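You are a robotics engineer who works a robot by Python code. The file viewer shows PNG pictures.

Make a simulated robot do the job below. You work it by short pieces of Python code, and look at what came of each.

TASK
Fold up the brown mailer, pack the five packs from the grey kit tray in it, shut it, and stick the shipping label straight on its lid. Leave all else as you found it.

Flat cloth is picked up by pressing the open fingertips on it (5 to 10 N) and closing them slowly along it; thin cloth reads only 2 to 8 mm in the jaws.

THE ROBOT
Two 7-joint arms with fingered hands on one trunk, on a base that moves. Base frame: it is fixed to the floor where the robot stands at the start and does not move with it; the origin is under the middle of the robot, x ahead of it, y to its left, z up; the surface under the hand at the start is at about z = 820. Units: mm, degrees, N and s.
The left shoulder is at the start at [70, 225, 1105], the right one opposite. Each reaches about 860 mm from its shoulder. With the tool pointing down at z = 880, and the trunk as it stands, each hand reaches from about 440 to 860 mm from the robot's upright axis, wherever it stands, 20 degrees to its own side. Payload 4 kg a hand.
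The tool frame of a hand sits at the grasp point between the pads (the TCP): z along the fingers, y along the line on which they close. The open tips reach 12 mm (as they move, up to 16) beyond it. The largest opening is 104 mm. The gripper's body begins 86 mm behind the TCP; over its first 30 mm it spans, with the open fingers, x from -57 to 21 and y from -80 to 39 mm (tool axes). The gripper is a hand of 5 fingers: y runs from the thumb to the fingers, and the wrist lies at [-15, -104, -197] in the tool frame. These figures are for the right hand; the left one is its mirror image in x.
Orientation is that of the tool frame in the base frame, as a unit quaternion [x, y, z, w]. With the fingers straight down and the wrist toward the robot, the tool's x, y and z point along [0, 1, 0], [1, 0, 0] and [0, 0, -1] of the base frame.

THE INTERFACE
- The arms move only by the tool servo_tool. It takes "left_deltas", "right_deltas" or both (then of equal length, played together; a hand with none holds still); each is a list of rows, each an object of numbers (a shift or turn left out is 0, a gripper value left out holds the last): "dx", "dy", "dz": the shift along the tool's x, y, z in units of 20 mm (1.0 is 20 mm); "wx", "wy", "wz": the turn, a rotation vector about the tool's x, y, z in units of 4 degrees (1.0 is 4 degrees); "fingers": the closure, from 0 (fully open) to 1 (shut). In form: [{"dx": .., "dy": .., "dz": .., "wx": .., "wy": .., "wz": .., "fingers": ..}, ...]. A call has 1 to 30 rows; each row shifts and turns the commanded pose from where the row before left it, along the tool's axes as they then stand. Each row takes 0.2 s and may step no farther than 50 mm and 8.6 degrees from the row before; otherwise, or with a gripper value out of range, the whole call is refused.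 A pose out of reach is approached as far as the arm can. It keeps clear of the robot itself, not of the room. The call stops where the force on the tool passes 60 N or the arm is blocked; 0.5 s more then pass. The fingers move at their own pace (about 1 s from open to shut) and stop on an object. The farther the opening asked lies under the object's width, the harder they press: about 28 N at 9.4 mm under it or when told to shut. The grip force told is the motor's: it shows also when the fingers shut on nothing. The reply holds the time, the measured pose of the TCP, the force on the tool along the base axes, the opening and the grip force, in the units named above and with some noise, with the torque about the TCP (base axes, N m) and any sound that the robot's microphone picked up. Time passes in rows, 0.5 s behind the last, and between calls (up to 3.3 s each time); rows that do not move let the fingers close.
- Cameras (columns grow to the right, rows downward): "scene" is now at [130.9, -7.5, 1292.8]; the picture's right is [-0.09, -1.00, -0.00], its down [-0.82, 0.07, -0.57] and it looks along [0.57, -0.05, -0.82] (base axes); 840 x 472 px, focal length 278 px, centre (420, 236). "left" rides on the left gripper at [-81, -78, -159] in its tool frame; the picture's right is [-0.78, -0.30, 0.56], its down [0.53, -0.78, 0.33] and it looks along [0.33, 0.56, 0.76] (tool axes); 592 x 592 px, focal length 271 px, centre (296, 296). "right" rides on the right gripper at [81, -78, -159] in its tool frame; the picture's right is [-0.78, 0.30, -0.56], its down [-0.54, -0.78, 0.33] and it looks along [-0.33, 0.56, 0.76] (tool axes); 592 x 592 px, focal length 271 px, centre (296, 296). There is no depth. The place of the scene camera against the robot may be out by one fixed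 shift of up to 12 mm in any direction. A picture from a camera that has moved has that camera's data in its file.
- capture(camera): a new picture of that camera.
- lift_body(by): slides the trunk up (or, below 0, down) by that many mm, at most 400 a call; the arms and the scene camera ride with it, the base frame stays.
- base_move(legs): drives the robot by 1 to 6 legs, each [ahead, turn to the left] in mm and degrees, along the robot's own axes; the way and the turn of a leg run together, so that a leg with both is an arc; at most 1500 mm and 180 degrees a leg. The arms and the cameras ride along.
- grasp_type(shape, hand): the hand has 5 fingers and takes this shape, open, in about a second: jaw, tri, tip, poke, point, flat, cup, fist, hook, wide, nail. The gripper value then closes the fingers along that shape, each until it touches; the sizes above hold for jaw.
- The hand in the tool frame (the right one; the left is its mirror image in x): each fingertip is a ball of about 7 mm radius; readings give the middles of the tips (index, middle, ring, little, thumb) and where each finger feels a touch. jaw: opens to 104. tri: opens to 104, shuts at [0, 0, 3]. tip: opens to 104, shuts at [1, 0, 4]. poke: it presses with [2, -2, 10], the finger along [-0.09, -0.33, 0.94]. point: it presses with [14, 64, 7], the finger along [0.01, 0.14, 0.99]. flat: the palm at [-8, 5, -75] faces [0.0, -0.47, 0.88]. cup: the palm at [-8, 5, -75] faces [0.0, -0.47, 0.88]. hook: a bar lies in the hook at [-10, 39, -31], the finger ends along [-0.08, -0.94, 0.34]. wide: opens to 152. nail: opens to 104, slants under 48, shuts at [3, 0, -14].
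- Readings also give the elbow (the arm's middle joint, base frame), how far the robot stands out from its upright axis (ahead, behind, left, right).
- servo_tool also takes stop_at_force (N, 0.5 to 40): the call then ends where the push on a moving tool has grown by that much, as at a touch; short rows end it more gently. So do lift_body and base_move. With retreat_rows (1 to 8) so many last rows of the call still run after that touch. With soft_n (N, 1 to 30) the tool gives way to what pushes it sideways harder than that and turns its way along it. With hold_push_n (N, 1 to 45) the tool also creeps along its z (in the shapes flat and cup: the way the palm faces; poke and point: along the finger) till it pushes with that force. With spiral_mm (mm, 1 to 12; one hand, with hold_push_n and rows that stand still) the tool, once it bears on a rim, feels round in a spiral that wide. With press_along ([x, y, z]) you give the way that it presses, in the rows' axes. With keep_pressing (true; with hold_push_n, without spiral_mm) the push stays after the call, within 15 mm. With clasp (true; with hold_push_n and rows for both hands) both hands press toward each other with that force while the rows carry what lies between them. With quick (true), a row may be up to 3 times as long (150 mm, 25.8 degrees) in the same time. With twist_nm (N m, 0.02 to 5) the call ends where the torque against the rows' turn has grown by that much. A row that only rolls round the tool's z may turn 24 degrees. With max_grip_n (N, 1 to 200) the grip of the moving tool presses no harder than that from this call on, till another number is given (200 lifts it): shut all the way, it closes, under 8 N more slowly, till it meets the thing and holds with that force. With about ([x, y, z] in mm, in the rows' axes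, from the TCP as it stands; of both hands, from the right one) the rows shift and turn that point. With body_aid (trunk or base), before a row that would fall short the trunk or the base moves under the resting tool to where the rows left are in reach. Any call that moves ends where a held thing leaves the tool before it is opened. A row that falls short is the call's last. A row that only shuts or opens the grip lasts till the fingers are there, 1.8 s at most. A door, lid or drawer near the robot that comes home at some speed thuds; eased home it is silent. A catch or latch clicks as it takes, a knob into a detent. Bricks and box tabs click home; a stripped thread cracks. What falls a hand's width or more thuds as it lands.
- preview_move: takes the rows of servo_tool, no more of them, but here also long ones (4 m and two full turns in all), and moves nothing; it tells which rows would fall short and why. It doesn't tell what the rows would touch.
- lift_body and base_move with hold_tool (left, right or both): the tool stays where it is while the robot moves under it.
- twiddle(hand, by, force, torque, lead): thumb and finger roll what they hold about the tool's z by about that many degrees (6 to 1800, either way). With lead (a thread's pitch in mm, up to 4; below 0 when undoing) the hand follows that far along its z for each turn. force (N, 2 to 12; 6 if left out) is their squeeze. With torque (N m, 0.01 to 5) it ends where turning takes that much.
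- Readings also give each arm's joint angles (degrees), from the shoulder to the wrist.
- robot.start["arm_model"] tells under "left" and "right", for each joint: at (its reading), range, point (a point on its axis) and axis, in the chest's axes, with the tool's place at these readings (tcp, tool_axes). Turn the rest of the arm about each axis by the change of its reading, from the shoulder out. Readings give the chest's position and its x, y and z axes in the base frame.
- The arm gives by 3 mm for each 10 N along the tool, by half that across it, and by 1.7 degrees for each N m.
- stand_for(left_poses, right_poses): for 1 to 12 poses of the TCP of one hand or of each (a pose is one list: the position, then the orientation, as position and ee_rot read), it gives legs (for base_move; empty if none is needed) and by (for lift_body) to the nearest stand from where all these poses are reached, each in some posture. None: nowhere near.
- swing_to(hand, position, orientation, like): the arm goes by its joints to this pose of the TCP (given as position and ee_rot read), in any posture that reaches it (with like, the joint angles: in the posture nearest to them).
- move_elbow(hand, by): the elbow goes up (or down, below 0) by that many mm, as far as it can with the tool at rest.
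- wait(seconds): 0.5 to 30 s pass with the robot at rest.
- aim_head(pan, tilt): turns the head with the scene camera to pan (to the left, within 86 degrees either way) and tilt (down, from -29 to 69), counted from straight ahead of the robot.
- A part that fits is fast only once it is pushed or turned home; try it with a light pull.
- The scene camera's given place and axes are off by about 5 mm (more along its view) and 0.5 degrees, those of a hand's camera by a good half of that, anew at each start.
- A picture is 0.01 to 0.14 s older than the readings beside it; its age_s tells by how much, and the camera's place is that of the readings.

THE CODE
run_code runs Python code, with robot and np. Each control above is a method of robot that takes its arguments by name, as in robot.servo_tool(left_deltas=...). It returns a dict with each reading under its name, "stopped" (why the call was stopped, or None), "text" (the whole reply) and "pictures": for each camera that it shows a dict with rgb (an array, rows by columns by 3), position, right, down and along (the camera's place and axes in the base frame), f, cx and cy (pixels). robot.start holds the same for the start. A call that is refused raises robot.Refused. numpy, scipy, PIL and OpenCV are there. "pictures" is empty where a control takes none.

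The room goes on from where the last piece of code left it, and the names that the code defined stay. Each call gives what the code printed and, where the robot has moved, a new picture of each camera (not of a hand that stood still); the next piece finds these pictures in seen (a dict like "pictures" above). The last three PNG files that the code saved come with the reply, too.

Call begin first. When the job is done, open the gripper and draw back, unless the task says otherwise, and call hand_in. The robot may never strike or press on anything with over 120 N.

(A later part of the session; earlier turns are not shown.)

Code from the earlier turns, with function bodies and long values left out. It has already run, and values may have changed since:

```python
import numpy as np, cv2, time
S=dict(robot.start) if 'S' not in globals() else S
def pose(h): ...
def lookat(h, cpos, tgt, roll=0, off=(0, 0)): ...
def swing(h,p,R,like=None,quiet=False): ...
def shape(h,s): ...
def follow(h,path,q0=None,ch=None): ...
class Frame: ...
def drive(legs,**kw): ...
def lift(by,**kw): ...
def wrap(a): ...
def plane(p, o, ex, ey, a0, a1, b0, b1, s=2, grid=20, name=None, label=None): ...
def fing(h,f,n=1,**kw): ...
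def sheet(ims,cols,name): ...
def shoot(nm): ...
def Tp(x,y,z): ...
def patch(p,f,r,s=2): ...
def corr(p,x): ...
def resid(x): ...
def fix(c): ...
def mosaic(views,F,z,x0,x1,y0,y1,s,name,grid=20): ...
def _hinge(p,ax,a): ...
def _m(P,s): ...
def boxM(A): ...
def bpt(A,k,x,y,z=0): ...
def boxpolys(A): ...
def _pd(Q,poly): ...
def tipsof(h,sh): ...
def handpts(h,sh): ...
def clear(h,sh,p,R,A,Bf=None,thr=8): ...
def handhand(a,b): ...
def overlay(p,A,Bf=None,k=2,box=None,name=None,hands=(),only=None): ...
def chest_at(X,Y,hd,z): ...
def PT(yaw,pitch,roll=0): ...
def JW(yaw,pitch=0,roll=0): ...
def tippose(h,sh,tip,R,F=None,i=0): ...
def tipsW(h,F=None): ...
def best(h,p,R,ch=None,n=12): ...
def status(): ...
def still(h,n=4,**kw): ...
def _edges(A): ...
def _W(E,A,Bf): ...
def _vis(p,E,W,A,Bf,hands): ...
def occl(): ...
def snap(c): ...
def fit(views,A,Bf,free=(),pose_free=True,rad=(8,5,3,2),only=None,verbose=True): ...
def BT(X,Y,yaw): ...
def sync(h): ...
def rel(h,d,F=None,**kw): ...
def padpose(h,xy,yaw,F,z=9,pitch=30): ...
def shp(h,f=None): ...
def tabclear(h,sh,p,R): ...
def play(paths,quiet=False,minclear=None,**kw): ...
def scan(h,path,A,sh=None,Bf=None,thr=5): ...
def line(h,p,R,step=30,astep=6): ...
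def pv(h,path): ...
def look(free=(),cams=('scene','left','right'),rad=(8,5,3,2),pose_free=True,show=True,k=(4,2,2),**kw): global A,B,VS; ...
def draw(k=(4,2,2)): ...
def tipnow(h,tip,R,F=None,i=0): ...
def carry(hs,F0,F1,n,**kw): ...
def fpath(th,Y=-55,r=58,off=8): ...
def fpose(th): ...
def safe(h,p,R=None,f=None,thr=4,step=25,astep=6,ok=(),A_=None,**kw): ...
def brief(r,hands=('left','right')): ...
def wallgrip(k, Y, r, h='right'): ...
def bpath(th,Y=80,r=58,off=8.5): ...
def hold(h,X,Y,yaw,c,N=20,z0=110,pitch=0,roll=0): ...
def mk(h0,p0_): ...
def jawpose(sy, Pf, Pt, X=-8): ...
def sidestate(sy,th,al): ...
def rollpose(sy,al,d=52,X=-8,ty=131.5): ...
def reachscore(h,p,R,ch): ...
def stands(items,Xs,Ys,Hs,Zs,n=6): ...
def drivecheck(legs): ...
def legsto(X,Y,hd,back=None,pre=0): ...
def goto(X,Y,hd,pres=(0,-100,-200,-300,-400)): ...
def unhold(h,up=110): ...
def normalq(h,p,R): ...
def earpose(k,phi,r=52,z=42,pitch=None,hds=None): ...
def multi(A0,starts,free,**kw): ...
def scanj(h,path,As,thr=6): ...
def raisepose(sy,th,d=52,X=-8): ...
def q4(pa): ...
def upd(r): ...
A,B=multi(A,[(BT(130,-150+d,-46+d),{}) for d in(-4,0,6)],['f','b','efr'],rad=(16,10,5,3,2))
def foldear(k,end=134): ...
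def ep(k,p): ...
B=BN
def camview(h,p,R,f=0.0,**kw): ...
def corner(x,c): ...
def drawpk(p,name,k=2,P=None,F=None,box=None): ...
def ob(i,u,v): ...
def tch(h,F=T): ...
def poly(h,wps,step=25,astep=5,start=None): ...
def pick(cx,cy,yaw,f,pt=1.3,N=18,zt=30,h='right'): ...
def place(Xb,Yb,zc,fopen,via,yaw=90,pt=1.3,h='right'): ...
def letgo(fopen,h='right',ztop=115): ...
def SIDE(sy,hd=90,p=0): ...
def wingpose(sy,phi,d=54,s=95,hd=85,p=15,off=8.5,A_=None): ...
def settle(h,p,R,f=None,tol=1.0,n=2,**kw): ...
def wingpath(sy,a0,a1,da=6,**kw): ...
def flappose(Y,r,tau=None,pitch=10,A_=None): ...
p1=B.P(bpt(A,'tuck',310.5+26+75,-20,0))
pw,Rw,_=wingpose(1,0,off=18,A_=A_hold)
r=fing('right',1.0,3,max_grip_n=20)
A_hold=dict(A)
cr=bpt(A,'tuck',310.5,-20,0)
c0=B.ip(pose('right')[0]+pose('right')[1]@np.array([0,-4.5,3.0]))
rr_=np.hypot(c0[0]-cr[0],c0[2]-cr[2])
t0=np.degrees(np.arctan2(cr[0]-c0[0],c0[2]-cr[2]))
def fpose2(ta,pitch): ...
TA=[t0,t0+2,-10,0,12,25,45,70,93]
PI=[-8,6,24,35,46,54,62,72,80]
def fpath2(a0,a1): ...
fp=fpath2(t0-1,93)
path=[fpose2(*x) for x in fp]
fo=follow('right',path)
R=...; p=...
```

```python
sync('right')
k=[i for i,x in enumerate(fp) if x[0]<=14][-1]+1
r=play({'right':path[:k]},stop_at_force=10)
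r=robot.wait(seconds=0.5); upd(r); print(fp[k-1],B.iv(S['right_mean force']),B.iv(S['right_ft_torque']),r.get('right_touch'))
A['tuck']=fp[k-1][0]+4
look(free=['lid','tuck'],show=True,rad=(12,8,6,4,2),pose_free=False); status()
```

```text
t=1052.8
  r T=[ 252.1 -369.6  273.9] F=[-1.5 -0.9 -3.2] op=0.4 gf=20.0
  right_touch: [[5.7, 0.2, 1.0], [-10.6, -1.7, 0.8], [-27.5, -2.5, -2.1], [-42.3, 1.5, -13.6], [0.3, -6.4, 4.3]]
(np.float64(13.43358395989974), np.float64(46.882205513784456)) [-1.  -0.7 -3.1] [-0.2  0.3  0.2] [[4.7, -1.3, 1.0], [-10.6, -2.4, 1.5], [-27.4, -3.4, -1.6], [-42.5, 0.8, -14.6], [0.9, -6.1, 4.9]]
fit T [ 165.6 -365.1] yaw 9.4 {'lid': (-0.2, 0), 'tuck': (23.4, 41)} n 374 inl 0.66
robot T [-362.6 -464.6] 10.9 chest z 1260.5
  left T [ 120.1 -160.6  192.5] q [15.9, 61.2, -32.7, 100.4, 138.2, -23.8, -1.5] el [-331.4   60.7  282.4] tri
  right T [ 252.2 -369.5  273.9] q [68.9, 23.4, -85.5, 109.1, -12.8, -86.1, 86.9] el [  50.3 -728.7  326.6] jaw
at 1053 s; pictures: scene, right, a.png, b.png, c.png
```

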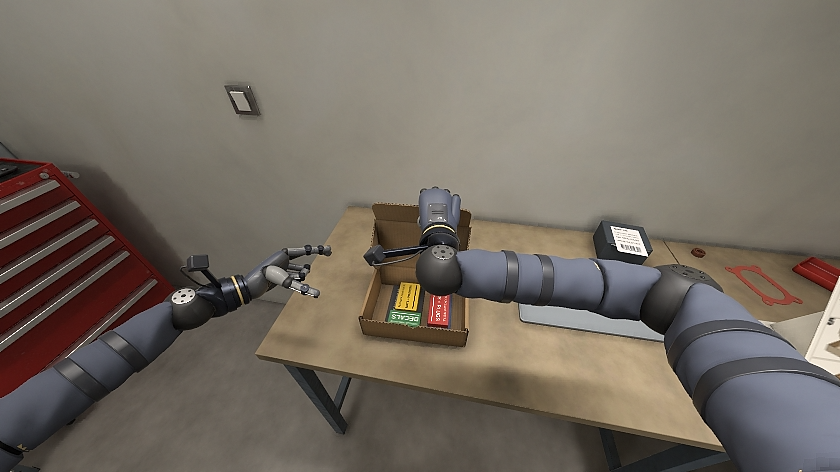

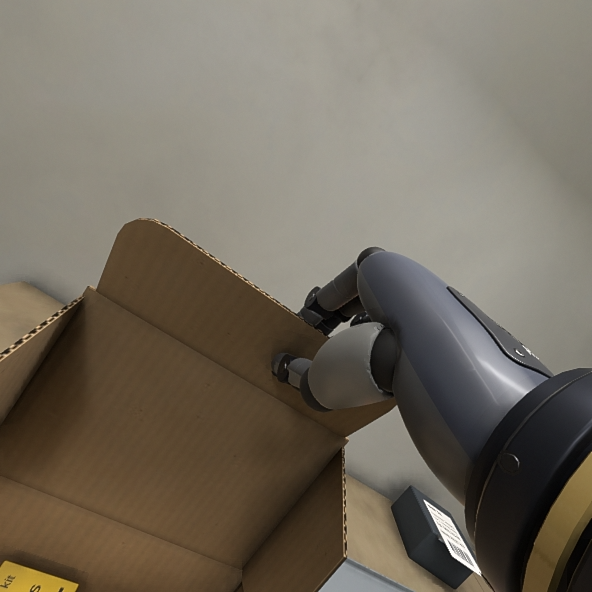

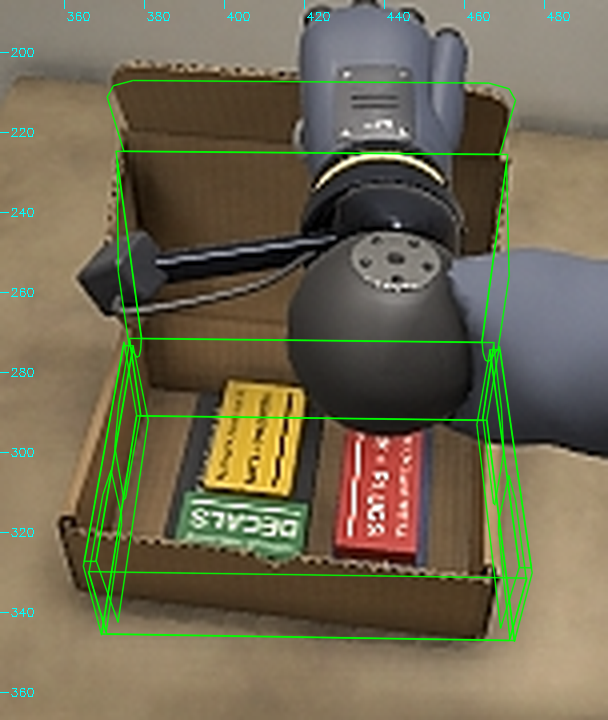

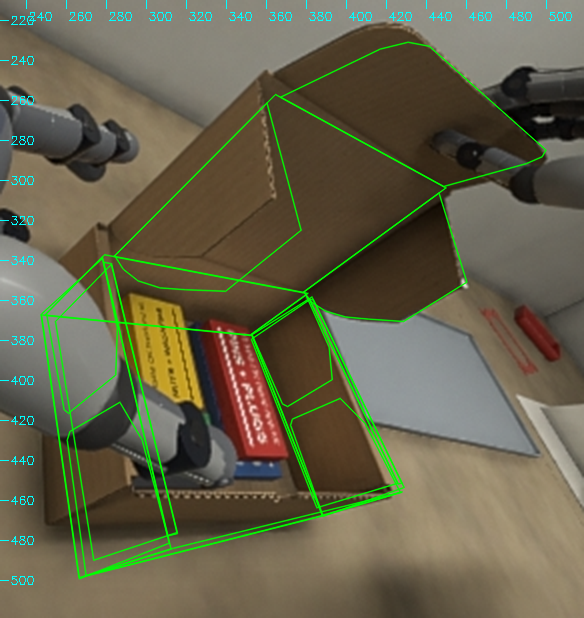

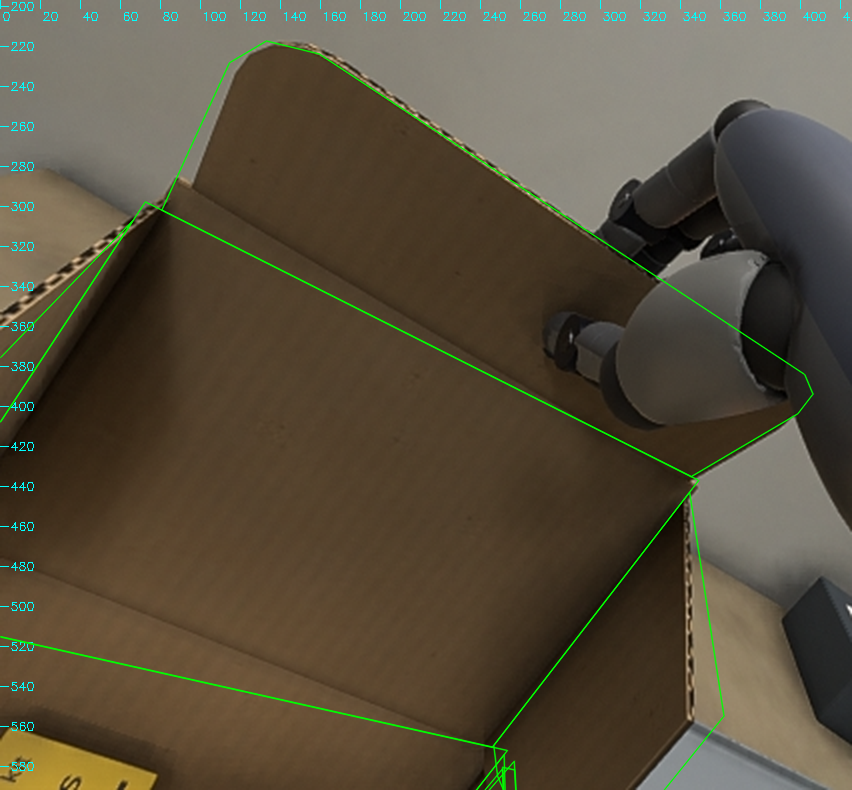

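```python
r=rel('right',[0,0,-3],F=B)
r=robot.wait(seconds=0.5); upd(r); print(B.iv(S['right_mean force']),B.iv(S['right_ft_torque']))
B=BT(172,-352,3)
look(free=[],show=False,rad=(14,10,6,4),pose_free=True)
look(free=['lid','tuck'],show=True,rad=(6,4,2),pose_free=True)
print(B.ip(pose('right')[0]),B.iM(pose('right')[1]))
```

```text
t=1056.0
  r T=[ 252.3 -369.8  272.9] F=[-1.3  0.6  0.5] op=0.4 gf=20.2
  right_touch: [[5.2, 0.7, 1.1], [-10.4, -1.2, 2.6], [-27.2, -3.9, -1.1], [-42.0, 0.5, -13.9], [0.2, -6.0, 3.6]]
[-1.2 -0.8  2.1] [-0.2  0.2  0.2]
fit T [ 175.6 -353.3] yaw 3.4 {} n 549 inl 0.49
fit T [ 176.6 -353.2] yaw 3.3 {'lid': (2.1, 4), 'tuck': (25.1, 67)} n 525 inl 0.82
[ 74.5 -21.4 272.6] [[-0.1  0.7  0.7]
 [ 1.   0.1  0.1]
 [-0.   0.7 -0.7]]
at 1059 s; pictures: scene, a.png, b.png, c.png
```

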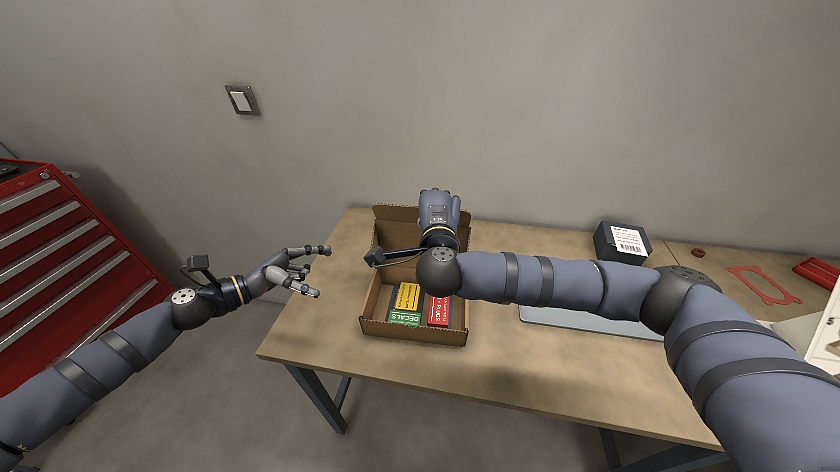

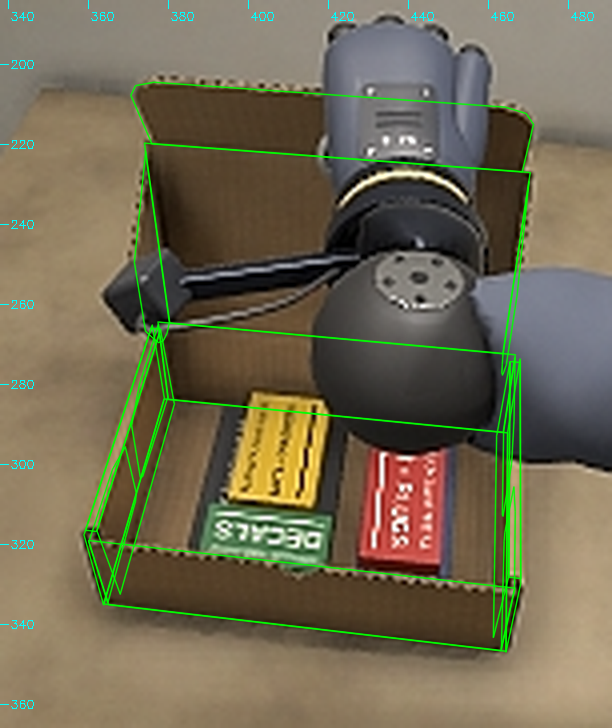

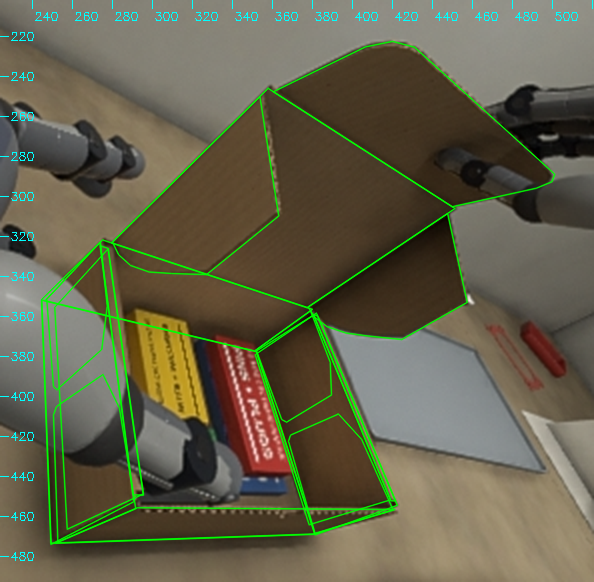

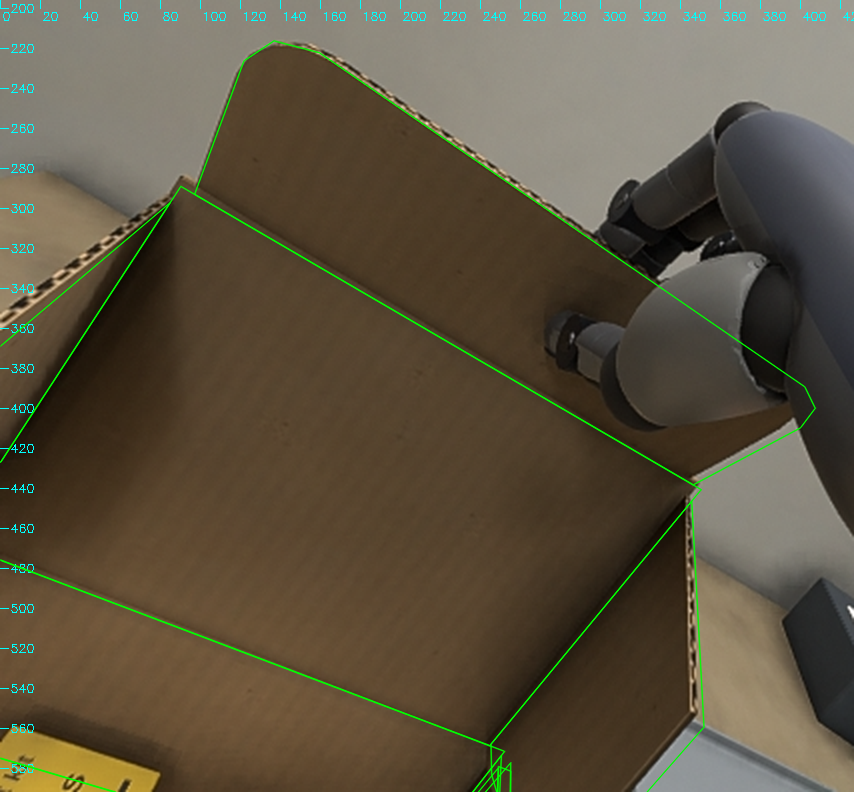

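```python
sync('right')
cr=bpt(A,'tuck',310.5,-20,0); c0=B.ip(pose('right')[0]+pose('right')[1]@np.array([0,-3,2.5]))
rr_=np.hypot(c0[0]-cr[0],c0[2]-cr[2]); t0=np.degrees(np.arctan2(cr[0]-c0[0],c0[2]-cr[2]))
print(cr,c0,rr_,t0)
def fpose3(ta):
    pitch=np.interp(ta,[t0,45,70,100],[47,58,70,82]); yw=np.interp(ta,[t0,60],[6,0])
    c=np.array([cr[0]-rr_*np.sin(np.radians(ta)),c0[1],cr[2]+rr_*np.cos(np.radians(ta))]); R=JW(yw,pitch)
    return B.P(c-R@np.array([0,-3,2.5])),B.M(R)
path=[fpose3(a) for a in np.arange(t0+4,61,4)]
pv('right',[fpose3(a) for a in np.arange(t0+8,100,8)])
r=play({'right':path},stop_at_force=10)
r=robot.wait(seconds=0.5); upd(r); print(B.iv(S['right_mean force']),B.iv(S['right_ft_torque']),r.get('right_touch'))
ta_now=np.arange(t0+4,61,4)[-1]; A['tuck']=ta_now+2
look(free=['lid','tuck'],show=True,rad=(10,6,4,2),pose_free=True); status()
```

```text
[ 86.3 -20.  231.7] [ 73.5 -20.8 268.8] 39.27998537773452 19.003567320375993
preview right OK
t=1063.5
  r T=[ 228.2 -371.7  260.2] F=[-0.9 -1.8  4.9] op=0.5 gf=20.1
  right_touch: [[7.1, -0.1, 1.8], [-10.6, -1.0, 2.7], [-28.2, -0.7, 0.1], [-41.9, 2.4, -12.4], [0.4, -5.1, 3.8]]
[-1.7 -1.4  6. ] [-0.3  0.1  0.2] [[7.1, -1.0, 2.0], [-10.3, -2.3, 2.8], [-27.6, -0.8, -0.4], [-42.6, 0.9, -12.2], [0.2, -5.2, 3.1]]
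fit T [ 175.7 -353.6] yaw 3.0 {'lid': (3.7, 1), 'tuck': (54.3, 70)} n 520 inl 0.72
robot T [-362.6 -464.6] 10.9 chest z 1259.3
  left T [ 119.8 -161.6  192.9] q [16.1, 61.2, -32.8, 100.4, 138.2, -23.8, -1.3] el [-328.9   61.4  280.8] tri
  right T [ 228.2 -371.8  259.9] q [63.3, 18.6, -95.8, 104.6, -39.8, -97.3, 95.4] el [  40.7 -705.8  294.4] jaw
at 1064 s; pictures: scene, right, a.png, b.png, c.png
```

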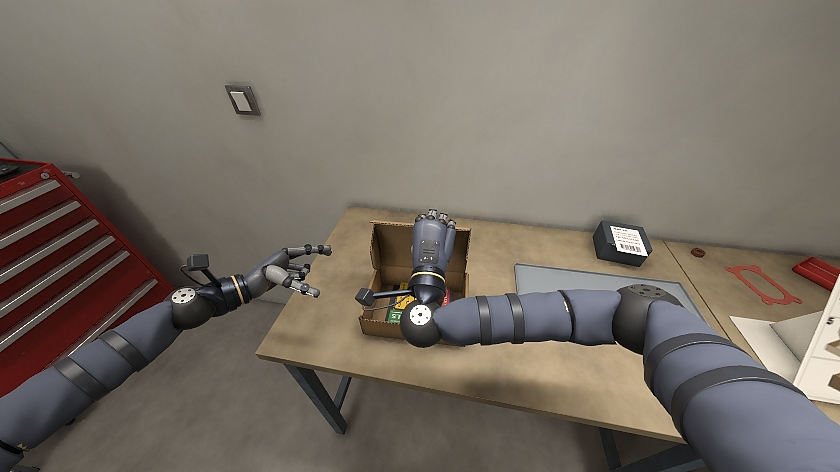

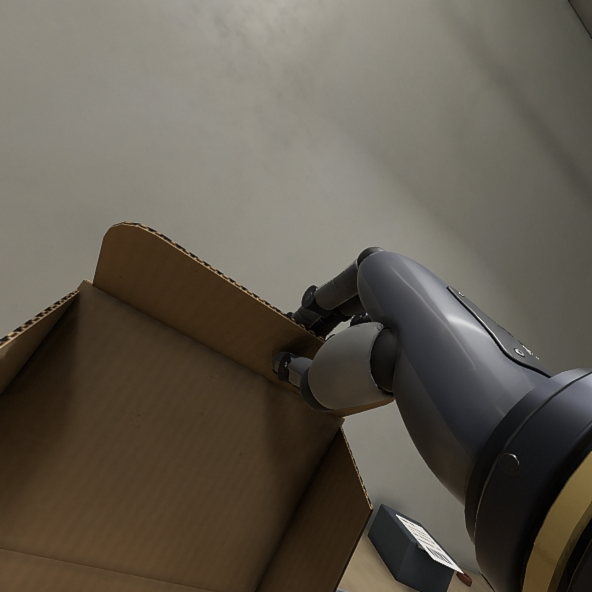

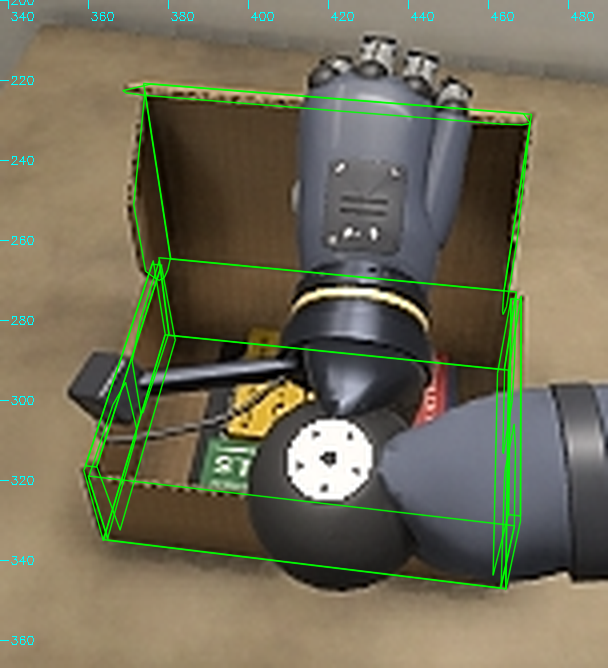

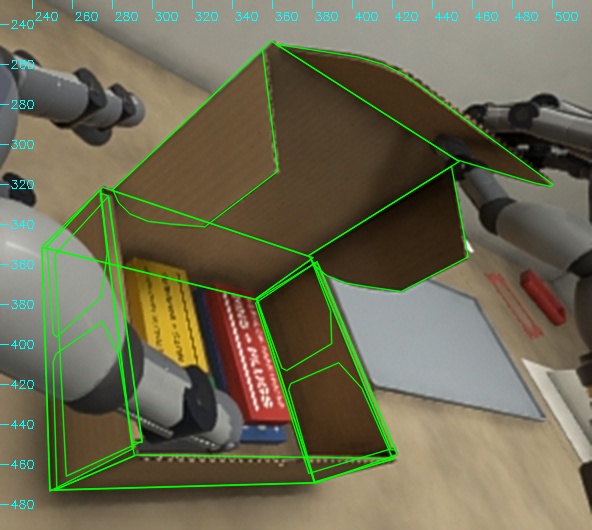

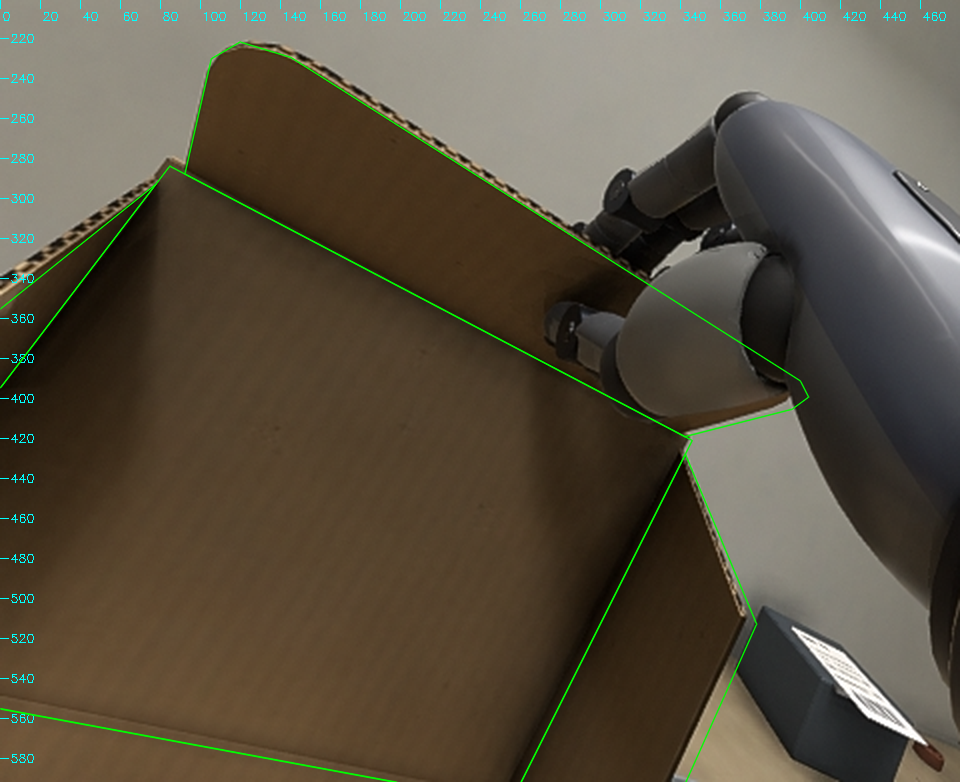

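```python
path=[fpose3(a) for a in np.linspace(ta_now+4,100,10)]
r=play({'right':path},stop_at_force=10)
r=robot.wait(seconds=0.5); upd(r); print(B.iv(S['right_mean force']),B.iv(S['right_ft_torque']),r.get('right_touch'))
A['tuck']=94
look(free=['lid','tuck'],show=True,rad=(10,6,4,2),pose_free=True); status()
```

```text
t=1068.6
  r T=[ 221.5 -370.3  232.4] F=[-1.   0.   7.1] op=0.4 gf=20.0
  right_touch: [[6.7, -0.9, 4.8], [-10.7, -0.8, 4.9], [-27.5, -1.7, 1.8], -, [0.9, -3.5, 2.3]]
[-0.9 -0.2  7.1] [-0.1 -0.1 -0. ] [[6.8, -1.1, 4.3], [-11.0, -0.5, 5.4], [-28.2, -1.3, 1.9], None, [2.0, -3.3, 2.2]]
fit T [ 175.9 -353.9] yaw 3.0 {'lid': (2.2, 2), 'tuck': (94.8, 94)} n 505 inl 0.79
robot T [-362.6 -464.6] 10.9 chest z 1259.5
  left T [ 119.7 -161.5  192.8] q [16.1, 61.2, -32.8, 100.4, 138.2, -23.8, -1.3] el [-328.9   61.4  280.8] tri
  right T [ 221.6 -370.3  232.3] q [55.9, 15.3, -100.4, 90.3, -63.1, -99.5, 104.6] el [  19.8 -688.1  255.2] jaw
at 1069 s; pictures: scene, right, a.png, b.png, c.png
```

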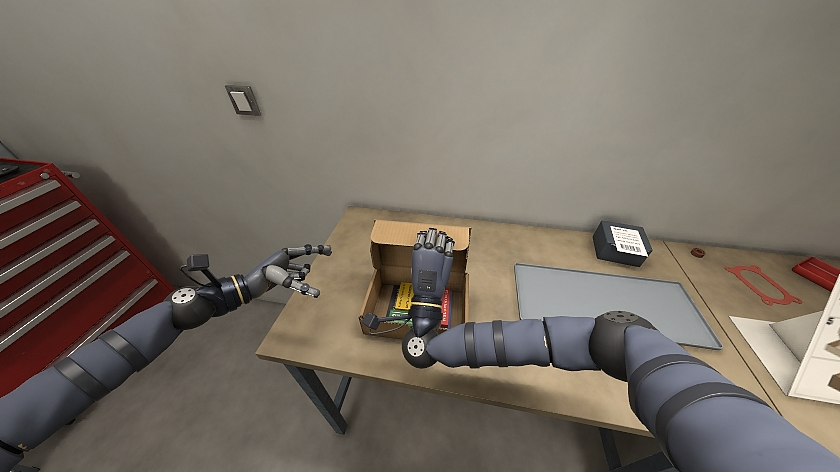

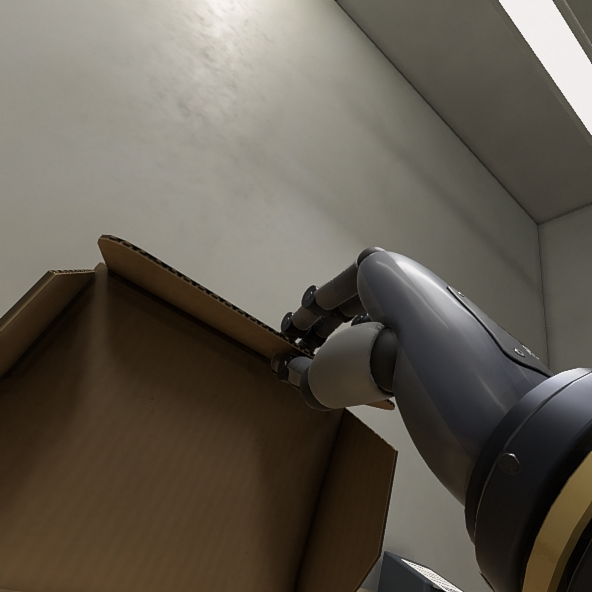

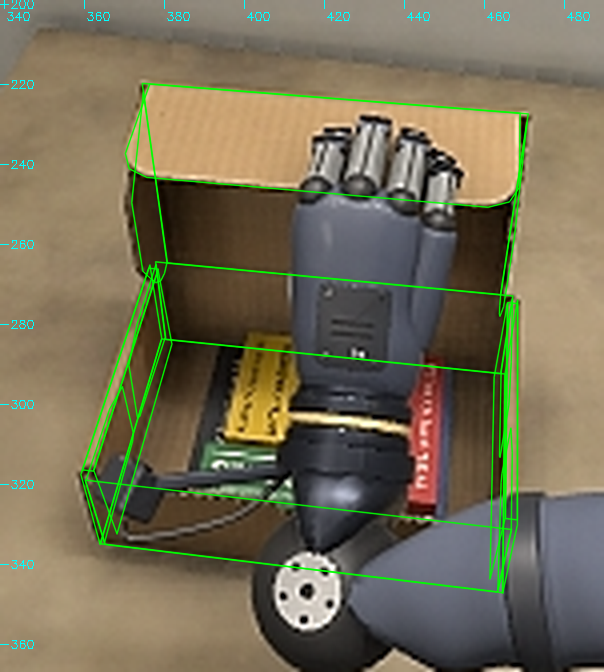

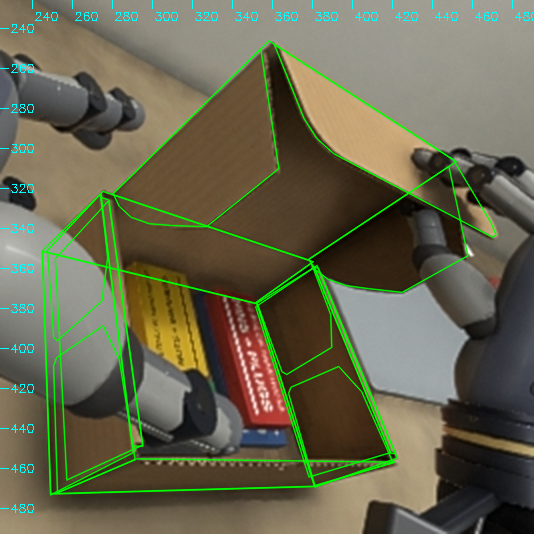

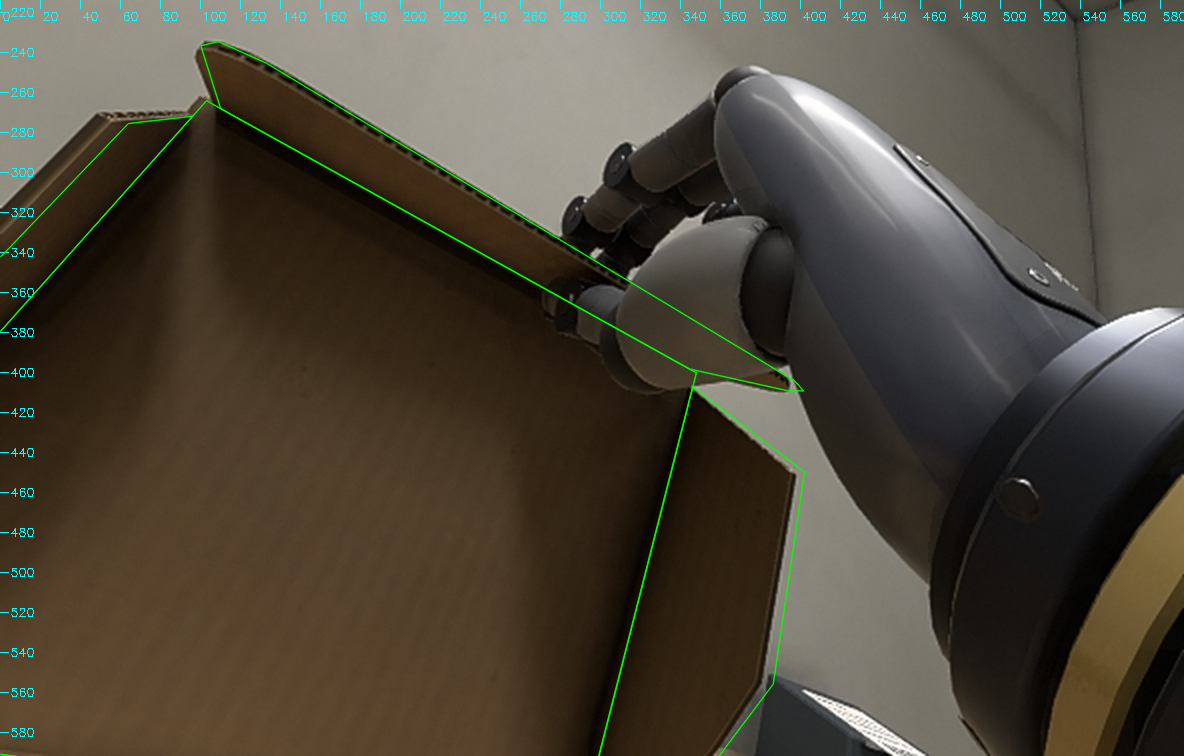

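```python
path=[fpose3(a) for a in np.linspace(96,58,9)]
r=play({'right':path},stop_at_force=12)
r=robot.wait(seconds=0.5); upd(r); print(B.iv(S['right_mean force']))
r=fing('right',0.6,2); sync('right')
d=np.array([-np.sin(np.radians(58)),0,np.cos(np.radians(58))])
r=rel('right',d*75,F=B,stop_at_force=4); sync('right')
safe('right',B.P([-40,-140,320]),B.M(JW(25,35)),f=0.6,A_=dict(A,tuck=57))
r=robot.wait(seconds=0.5); upd(r)
A['tuck']=57
look(free=['lid','tuck'],show=False,rad=(10,6,4,2),pose_free=True)
look(free=['f','b','tuck','wl','wr'],show=True,rad=(4,2),pose_free=True); status()
```

```text
t=1073.5
  r T=[ 229.1 -372.3  256.8] F=[ 0.4  1.3 -1.7] op=0.4 gf=20.2
  right_touch: [[4.8, -2.2, 2.7], [-11.5, -1.6, 2.9], [-27.7, -2.1, 1.4], -, [0.4, -5.4, 3.5]]
[ 0.6  1.  -2.1]
t=1075.8
  r T=[ 227.1 -371.9  256.8] F=[ 0.   0.3 -0.2] op=40.6 gf=0.0
t=1079.7
  r T=[ 163.3 -375.   294. ] F=[-0.4  0.8 -0.4] op=40.6 gf=0.0
preview right OK
t=1082.2
  r T=[ 143.8 -495.3  318.2] F=[ 0.1  0.3 -0.6] op=40.6 gf=0.0
fit T [ 177.8 -353.5] yaw 2.3 {'lid': (1.5, 5), 'tuck': (62.3, 150)} n 899 inl 0.78
fit T [ 177.7 -354. ] yaw 2.3 {'f': (89.0, 92), 'b': (86.9, 50), 'tuck': (62.3, 151), 'wl': (94.4, 84), 'wr': (94.8, 100)} n 892 inl 0.8
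robot T [-362.6 -464.6] 10.9 chest z 1258.2
  left T [ 120.1 -160.2  193.1] q [16.2, 61.4, -32.8, 100.6, 138.2, -23.8, -1.1] el [-330.1   61.5  282.2] tri
  right T [ 144.6 -495.8  318.3] q [63.5, 58.7, -65.8, 143.0, 17.0, -68.9, 70.0] el [ -36.3 -905.   358.4] jaw
at 1085 s; pictures: scene, right, a.png, b.png, c.png
```

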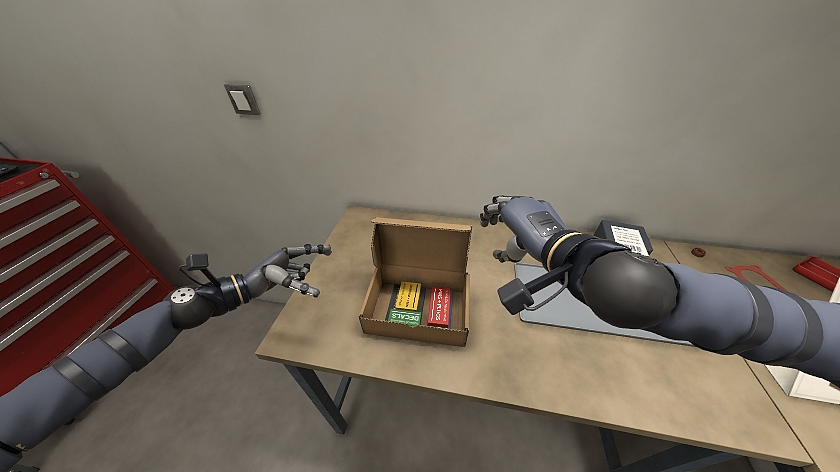

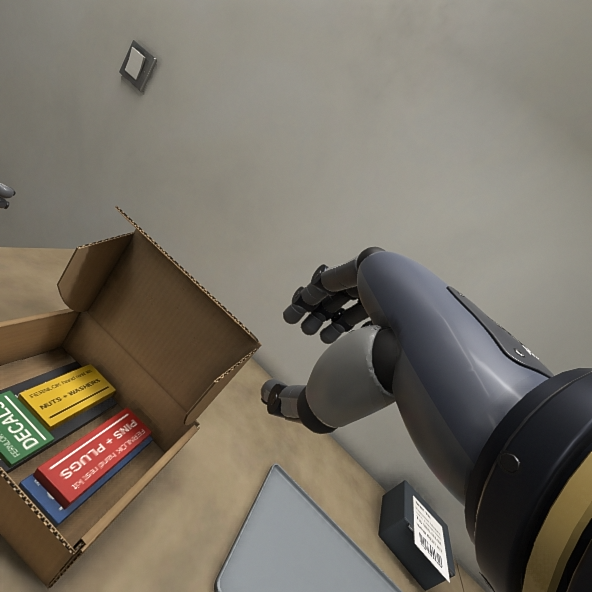

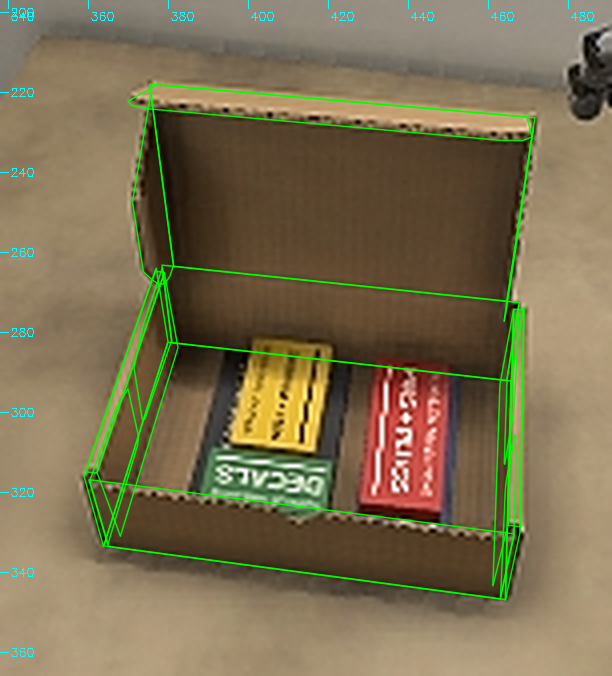

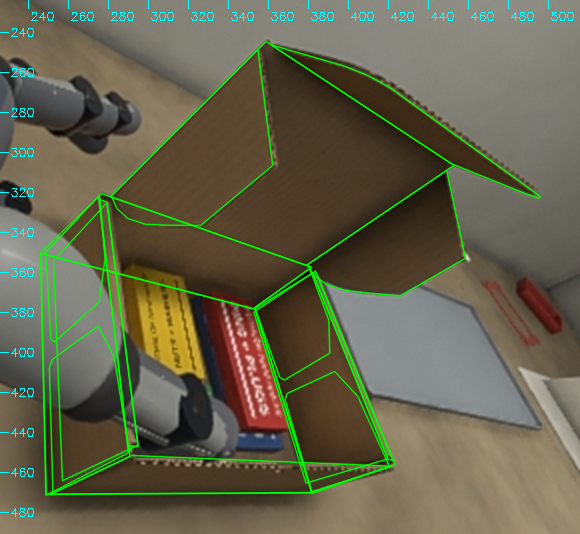

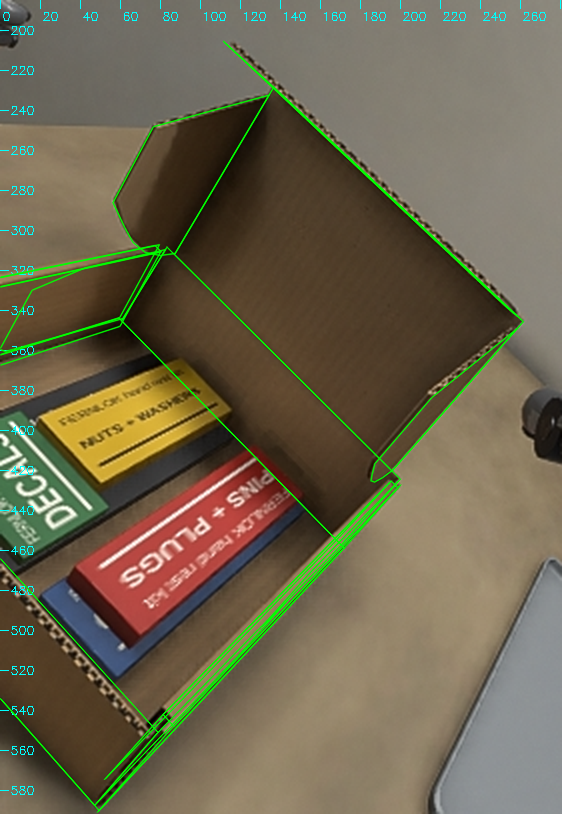

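```python
def lidstate(th,tau,A_=None):
    A2=dict(A_ or A); A2['lid']=th+90-A2['b']; A2['tuck']=tau; return A2
def hookpose(th,s,pitch,f=0.0,Y=0,off=8.3,tau=62,A_=None):
    A2=lidstate(th,tau,A_); c=bpt(A2,'lid',157.5+s,Y,-off); R=JW(0,pitch); D=119-105*f
    return B.P(c-R@np.array([0,D/2,3.5])),B.M(R),f,A2
def cornerpose(th,tau,r=50,f=0.41,Y=0,off=8.3,A_=None):
    A2=lidstate(th,tau,A_); D=119-105*f
    t=bpt(A2,'tuck',310.5+r,Y,-off)
    ss=np.linspace(153,20,400); P_=np.array([bpt(A2,'lid',157.5+s,Y,-off) for s in (153,20)])
    Q=P_[0]+(P_[1]-P_[0])*np.linspace(0,1,400)[:,None]
    d=np.linalg.norm(Q-t,axis=1); i0=int(np.argmin(d)); i=i0+int(np.argmin(abs(d[i0:]-D))); c=Q[i]
    v=c-t; pitch=np.degrees(np.arctan2(v[2],v[0])); R=JW(0,pitch)
    return B.P((c+t)/2-R@np.array([0,0,3.5])),B.M(R),f,A2,ss[i],pitch
for th,s,pi_ in [(-3,135,0),(10,135,0),(30,132,0),(48,126,0)]:
    p,R,f,A2=hookpose(th,s,pi_); print(th,B.ip(p),clear('right',f,p,R,A2,B,thr=12))
for th,tau in [(48,62),(50,75),(52,90),(55,103),(62,103),(68,102)]:
    p,R,f,A2,s,pi_=cornerpose(th,tau); print(th,tau,B.ip(p),round(s),round(pi_),'tip',bpt(A2,'tuck',383,0,0),clear('right',f,p,R,A2,B,thr=12))
print(bpt(A,'f',-157.5,0,1.25),bpt(A,'f',-157.5,0,0))
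```

```text
-3 [ 39.6   0.  216.6] [('lid', 'littleT', -1), ('tuck', 'littleT', -1)]
10 [  9.    0.  216.6] [('lid', 'middleT', 0), ('tuck', 'littleT', 3)]
30 [-34.6   0.  200.7] [('lid', 'middleT', 0), ('tuck', 'littleT', 10)]
48 [-63.9   0.  172.7] [('lid', 'middleT', 0)]
48 62 [-41.7   0.  173.7] 125 -2 tip [-98.1   0.  156.3] [('lid', 'middleT', 0), ('tuck', 'thumbT', 1)]
50 75 [-41.8   0.  162.5] 121 6 tip [-92.9   0.  135.4] [('lid', 'middleT', 0), ('tuck', 'thumbT', 1)]
52 90 [-37.8  -0.  150. ] 113 12 tip [-81.5   0.  115.8] [('lid', 'middleT', 0), ('tuck', 'thumbT', 1)]
55 103 [-32.5   0.  137. ] 102 16 tip [-68.8   0.   99.2] [('lid', 'middleT', 0), ('tuck', 'thumbT', 1)]
62 103 [-38.7   0.  122.4] 102 23 tip [-70.1   0.   80.5] [('lid', 'middleT', 0), ('tuck', 'thumbT', 1)]
68 102 [-43.4  -0.  109.6] 103 29 tip [-70.7   0.   64.6] [('f', 'thumbT', 4), ('lid', 'middleT', 0), ('tuck', 'thumbT', 1)]
[-79.6   0.   78.8] [-80.8   0.   78.8]
at 1085 s; pictures: none, as the robot has not moved
```

```python
p,R,f,A2=hookpose(-2,126,0,off=20); print(clear('right',0.0,p,R,A,B,thr=15))
safe('right',p+np.array([0,0,95]),R,f=0.0)
r=safe('right',p,R,f=0.0,stop_at_force=3)
print(r['stopped'],r.get('right_touch'),tipsW('right',B))
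```

```text
[('lid', 'little3', 10), ('tuck', 'thumb1', -5)]
preview right OK
t=1089.0
  r T=[ 226.3 -354.5  304.1] F=[ 0.2 -0.  -0.2] op=102.0 gf=0.0
Traceback (most recent call last):
  File "code163", line 3, in <module>
    r=safe('right',p,R,f=0.0,stop_at_force=3)
  File "code34", line 8, in safe
    if w or hh[0]<8: raise RuntimeError('not safe %s %s %s'%(h,w,hh))
                     ^^^^^^^^^^^^^^^^^^^^^^^^^^^^^^^^^^^^^^^^^^^^^^^^
RuntimeError: not safe right {'tuck': ('thumb1', -5, 3)} (183, 'cam', 'indexT')
at 1089 s; pictures: scene, right
```

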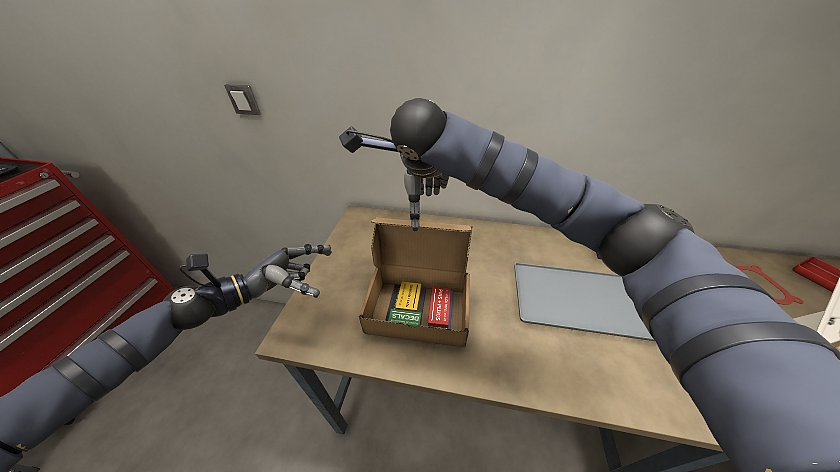

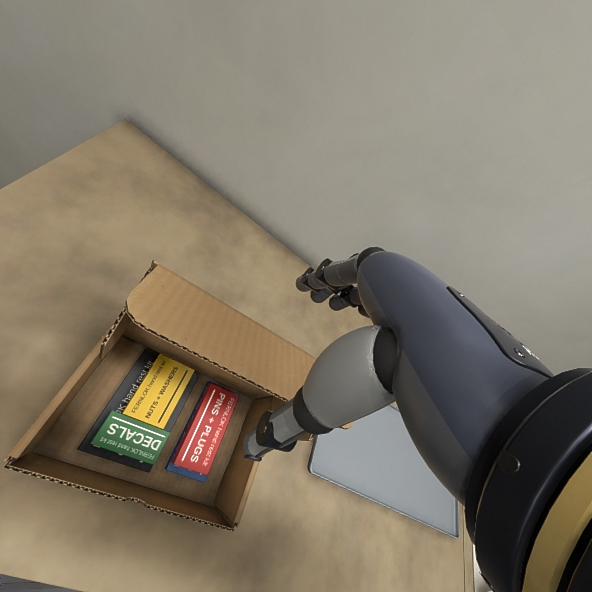

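```python
p,R,f,A2=hookpose(-2,139,0,off=17); print(clear('right',0.0,p,R,A,B,thr=15))
sync('right')
r=safe('right',p,R,f=0.0,stop_at_force=3)
print(r['stopped'],r.get('right_touch'))
sf=lambda th: np.interp(th,[0,10,40],[139,139,127])
if not r['stopped']:
    path=[hookpose(th,sf(th),0)[:3] for th in np.arange(-2,26,3)]
    r=play({'right':path},stop_at_force=5)
    r=robot.wait(seconds=0.5); upd(r); print(B.iv(S['right_mean force']),r.get('right_touch'))
    A=lidstate(25,62)
    look(free=['lid','tuck'],show=False,rad=(10,6,4,2),pose_free=True)
    look(free=['b','lid','tuck','wl','wr'],show=True,rad=(4,2),pose_free=False)
```

```text
[('lid', 'littleT', 9), ('tuck', 'thumb1', 2)]
Traceback (most recent call last):
  File "code164", line 3, in <module>
    r=safe('right',p,R,f=0.0,stop_at_force=3)
  File "code34", line 8, in safe
    if w or hh[0]<8: raise RuntimeError('not safe %s %s %s'%(h,w,hh))
                     ^^^^^^^^^^^^^^^^^^^^^^^^^^^^^^^^^^^^^^^^^^^^^^^^
RuntimeError: not safe right {'tuck': ('thumb1', 2, 3)} (188, 'thumb2', 'indexT')
at 1092 s; pictures: scene
```

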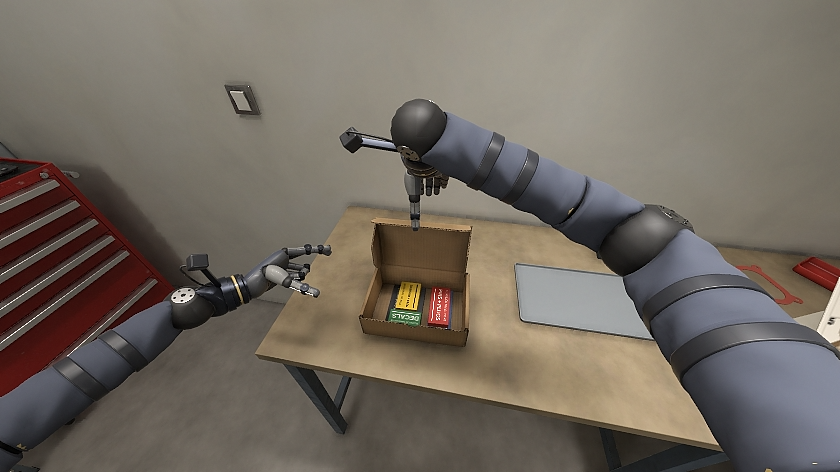

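```python
p,R,f,A2=hookpose(-2,141,0,off=14); print(clear('right',0.0,p,R,A,B,thr=15))
sync('right')
r=safe('right',p,R,f=0.0,thr=1,stop_at_force=3)
print(r['stopped'],r.get('right_touch'))
sf=lambda th: np.interp(th,[0,10,40],[141,140,127])
if not r['stopped']:
    path=[hookpose(th,sf(th),0)[:3] for th in np.arange(-2,26,3)]
    r=play({'right':path},stop_at_force=5)
    r=robot.wait(seconds=0.5); upd(r); print(B.iv(S['right_mean force']),r.get('right_touch'))
    A=lidstate(25,62)
    look(free=['lid','tuck'],show=False,rad=(10,6,4,2),pose_free=True)
    look(free=['b','lid','tuck','wl','wr'],show=True,rad=(4,2),pose_free=False)
```

```text
[('lid', 'indexT', 7), ('tuck', 'thumb1', 6)]
preview right OK
t=1097.7
  r T=[ 221.1 -351.2  224.7] F=[0.9 0.4 1.1] op=102.0 gf=0.0
None None
t=1101.0
  r T=[ 155.  -355.   205.1] F=[ 0.7 -0.2  1.1] op=103.2 gf=0.2
  right_touch: [[6.9, 44.4, -10.9], -, -, -, -]
[1.5 0.  1.1] [None, [-10.9, 54.9, 6.3], None, None, None]
fit T [ 178.1 -353.5] yaw 2.2 {'lid': (26.5, 1), 'tuck': (59.1, 63)} n 586 inl 0.75
fit T [ 178.1 -353.5] yaw 2.2 {'b': (93.3, 20), 'lid': (18.0, 0), 'tuck': (61.7, 79), 'wl': (95.3, 46), 'wr': (91.0, 34)} n 608 inl 0.83
at 1104 s; pictures: scene, right, a.png, b.png, c.png
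```

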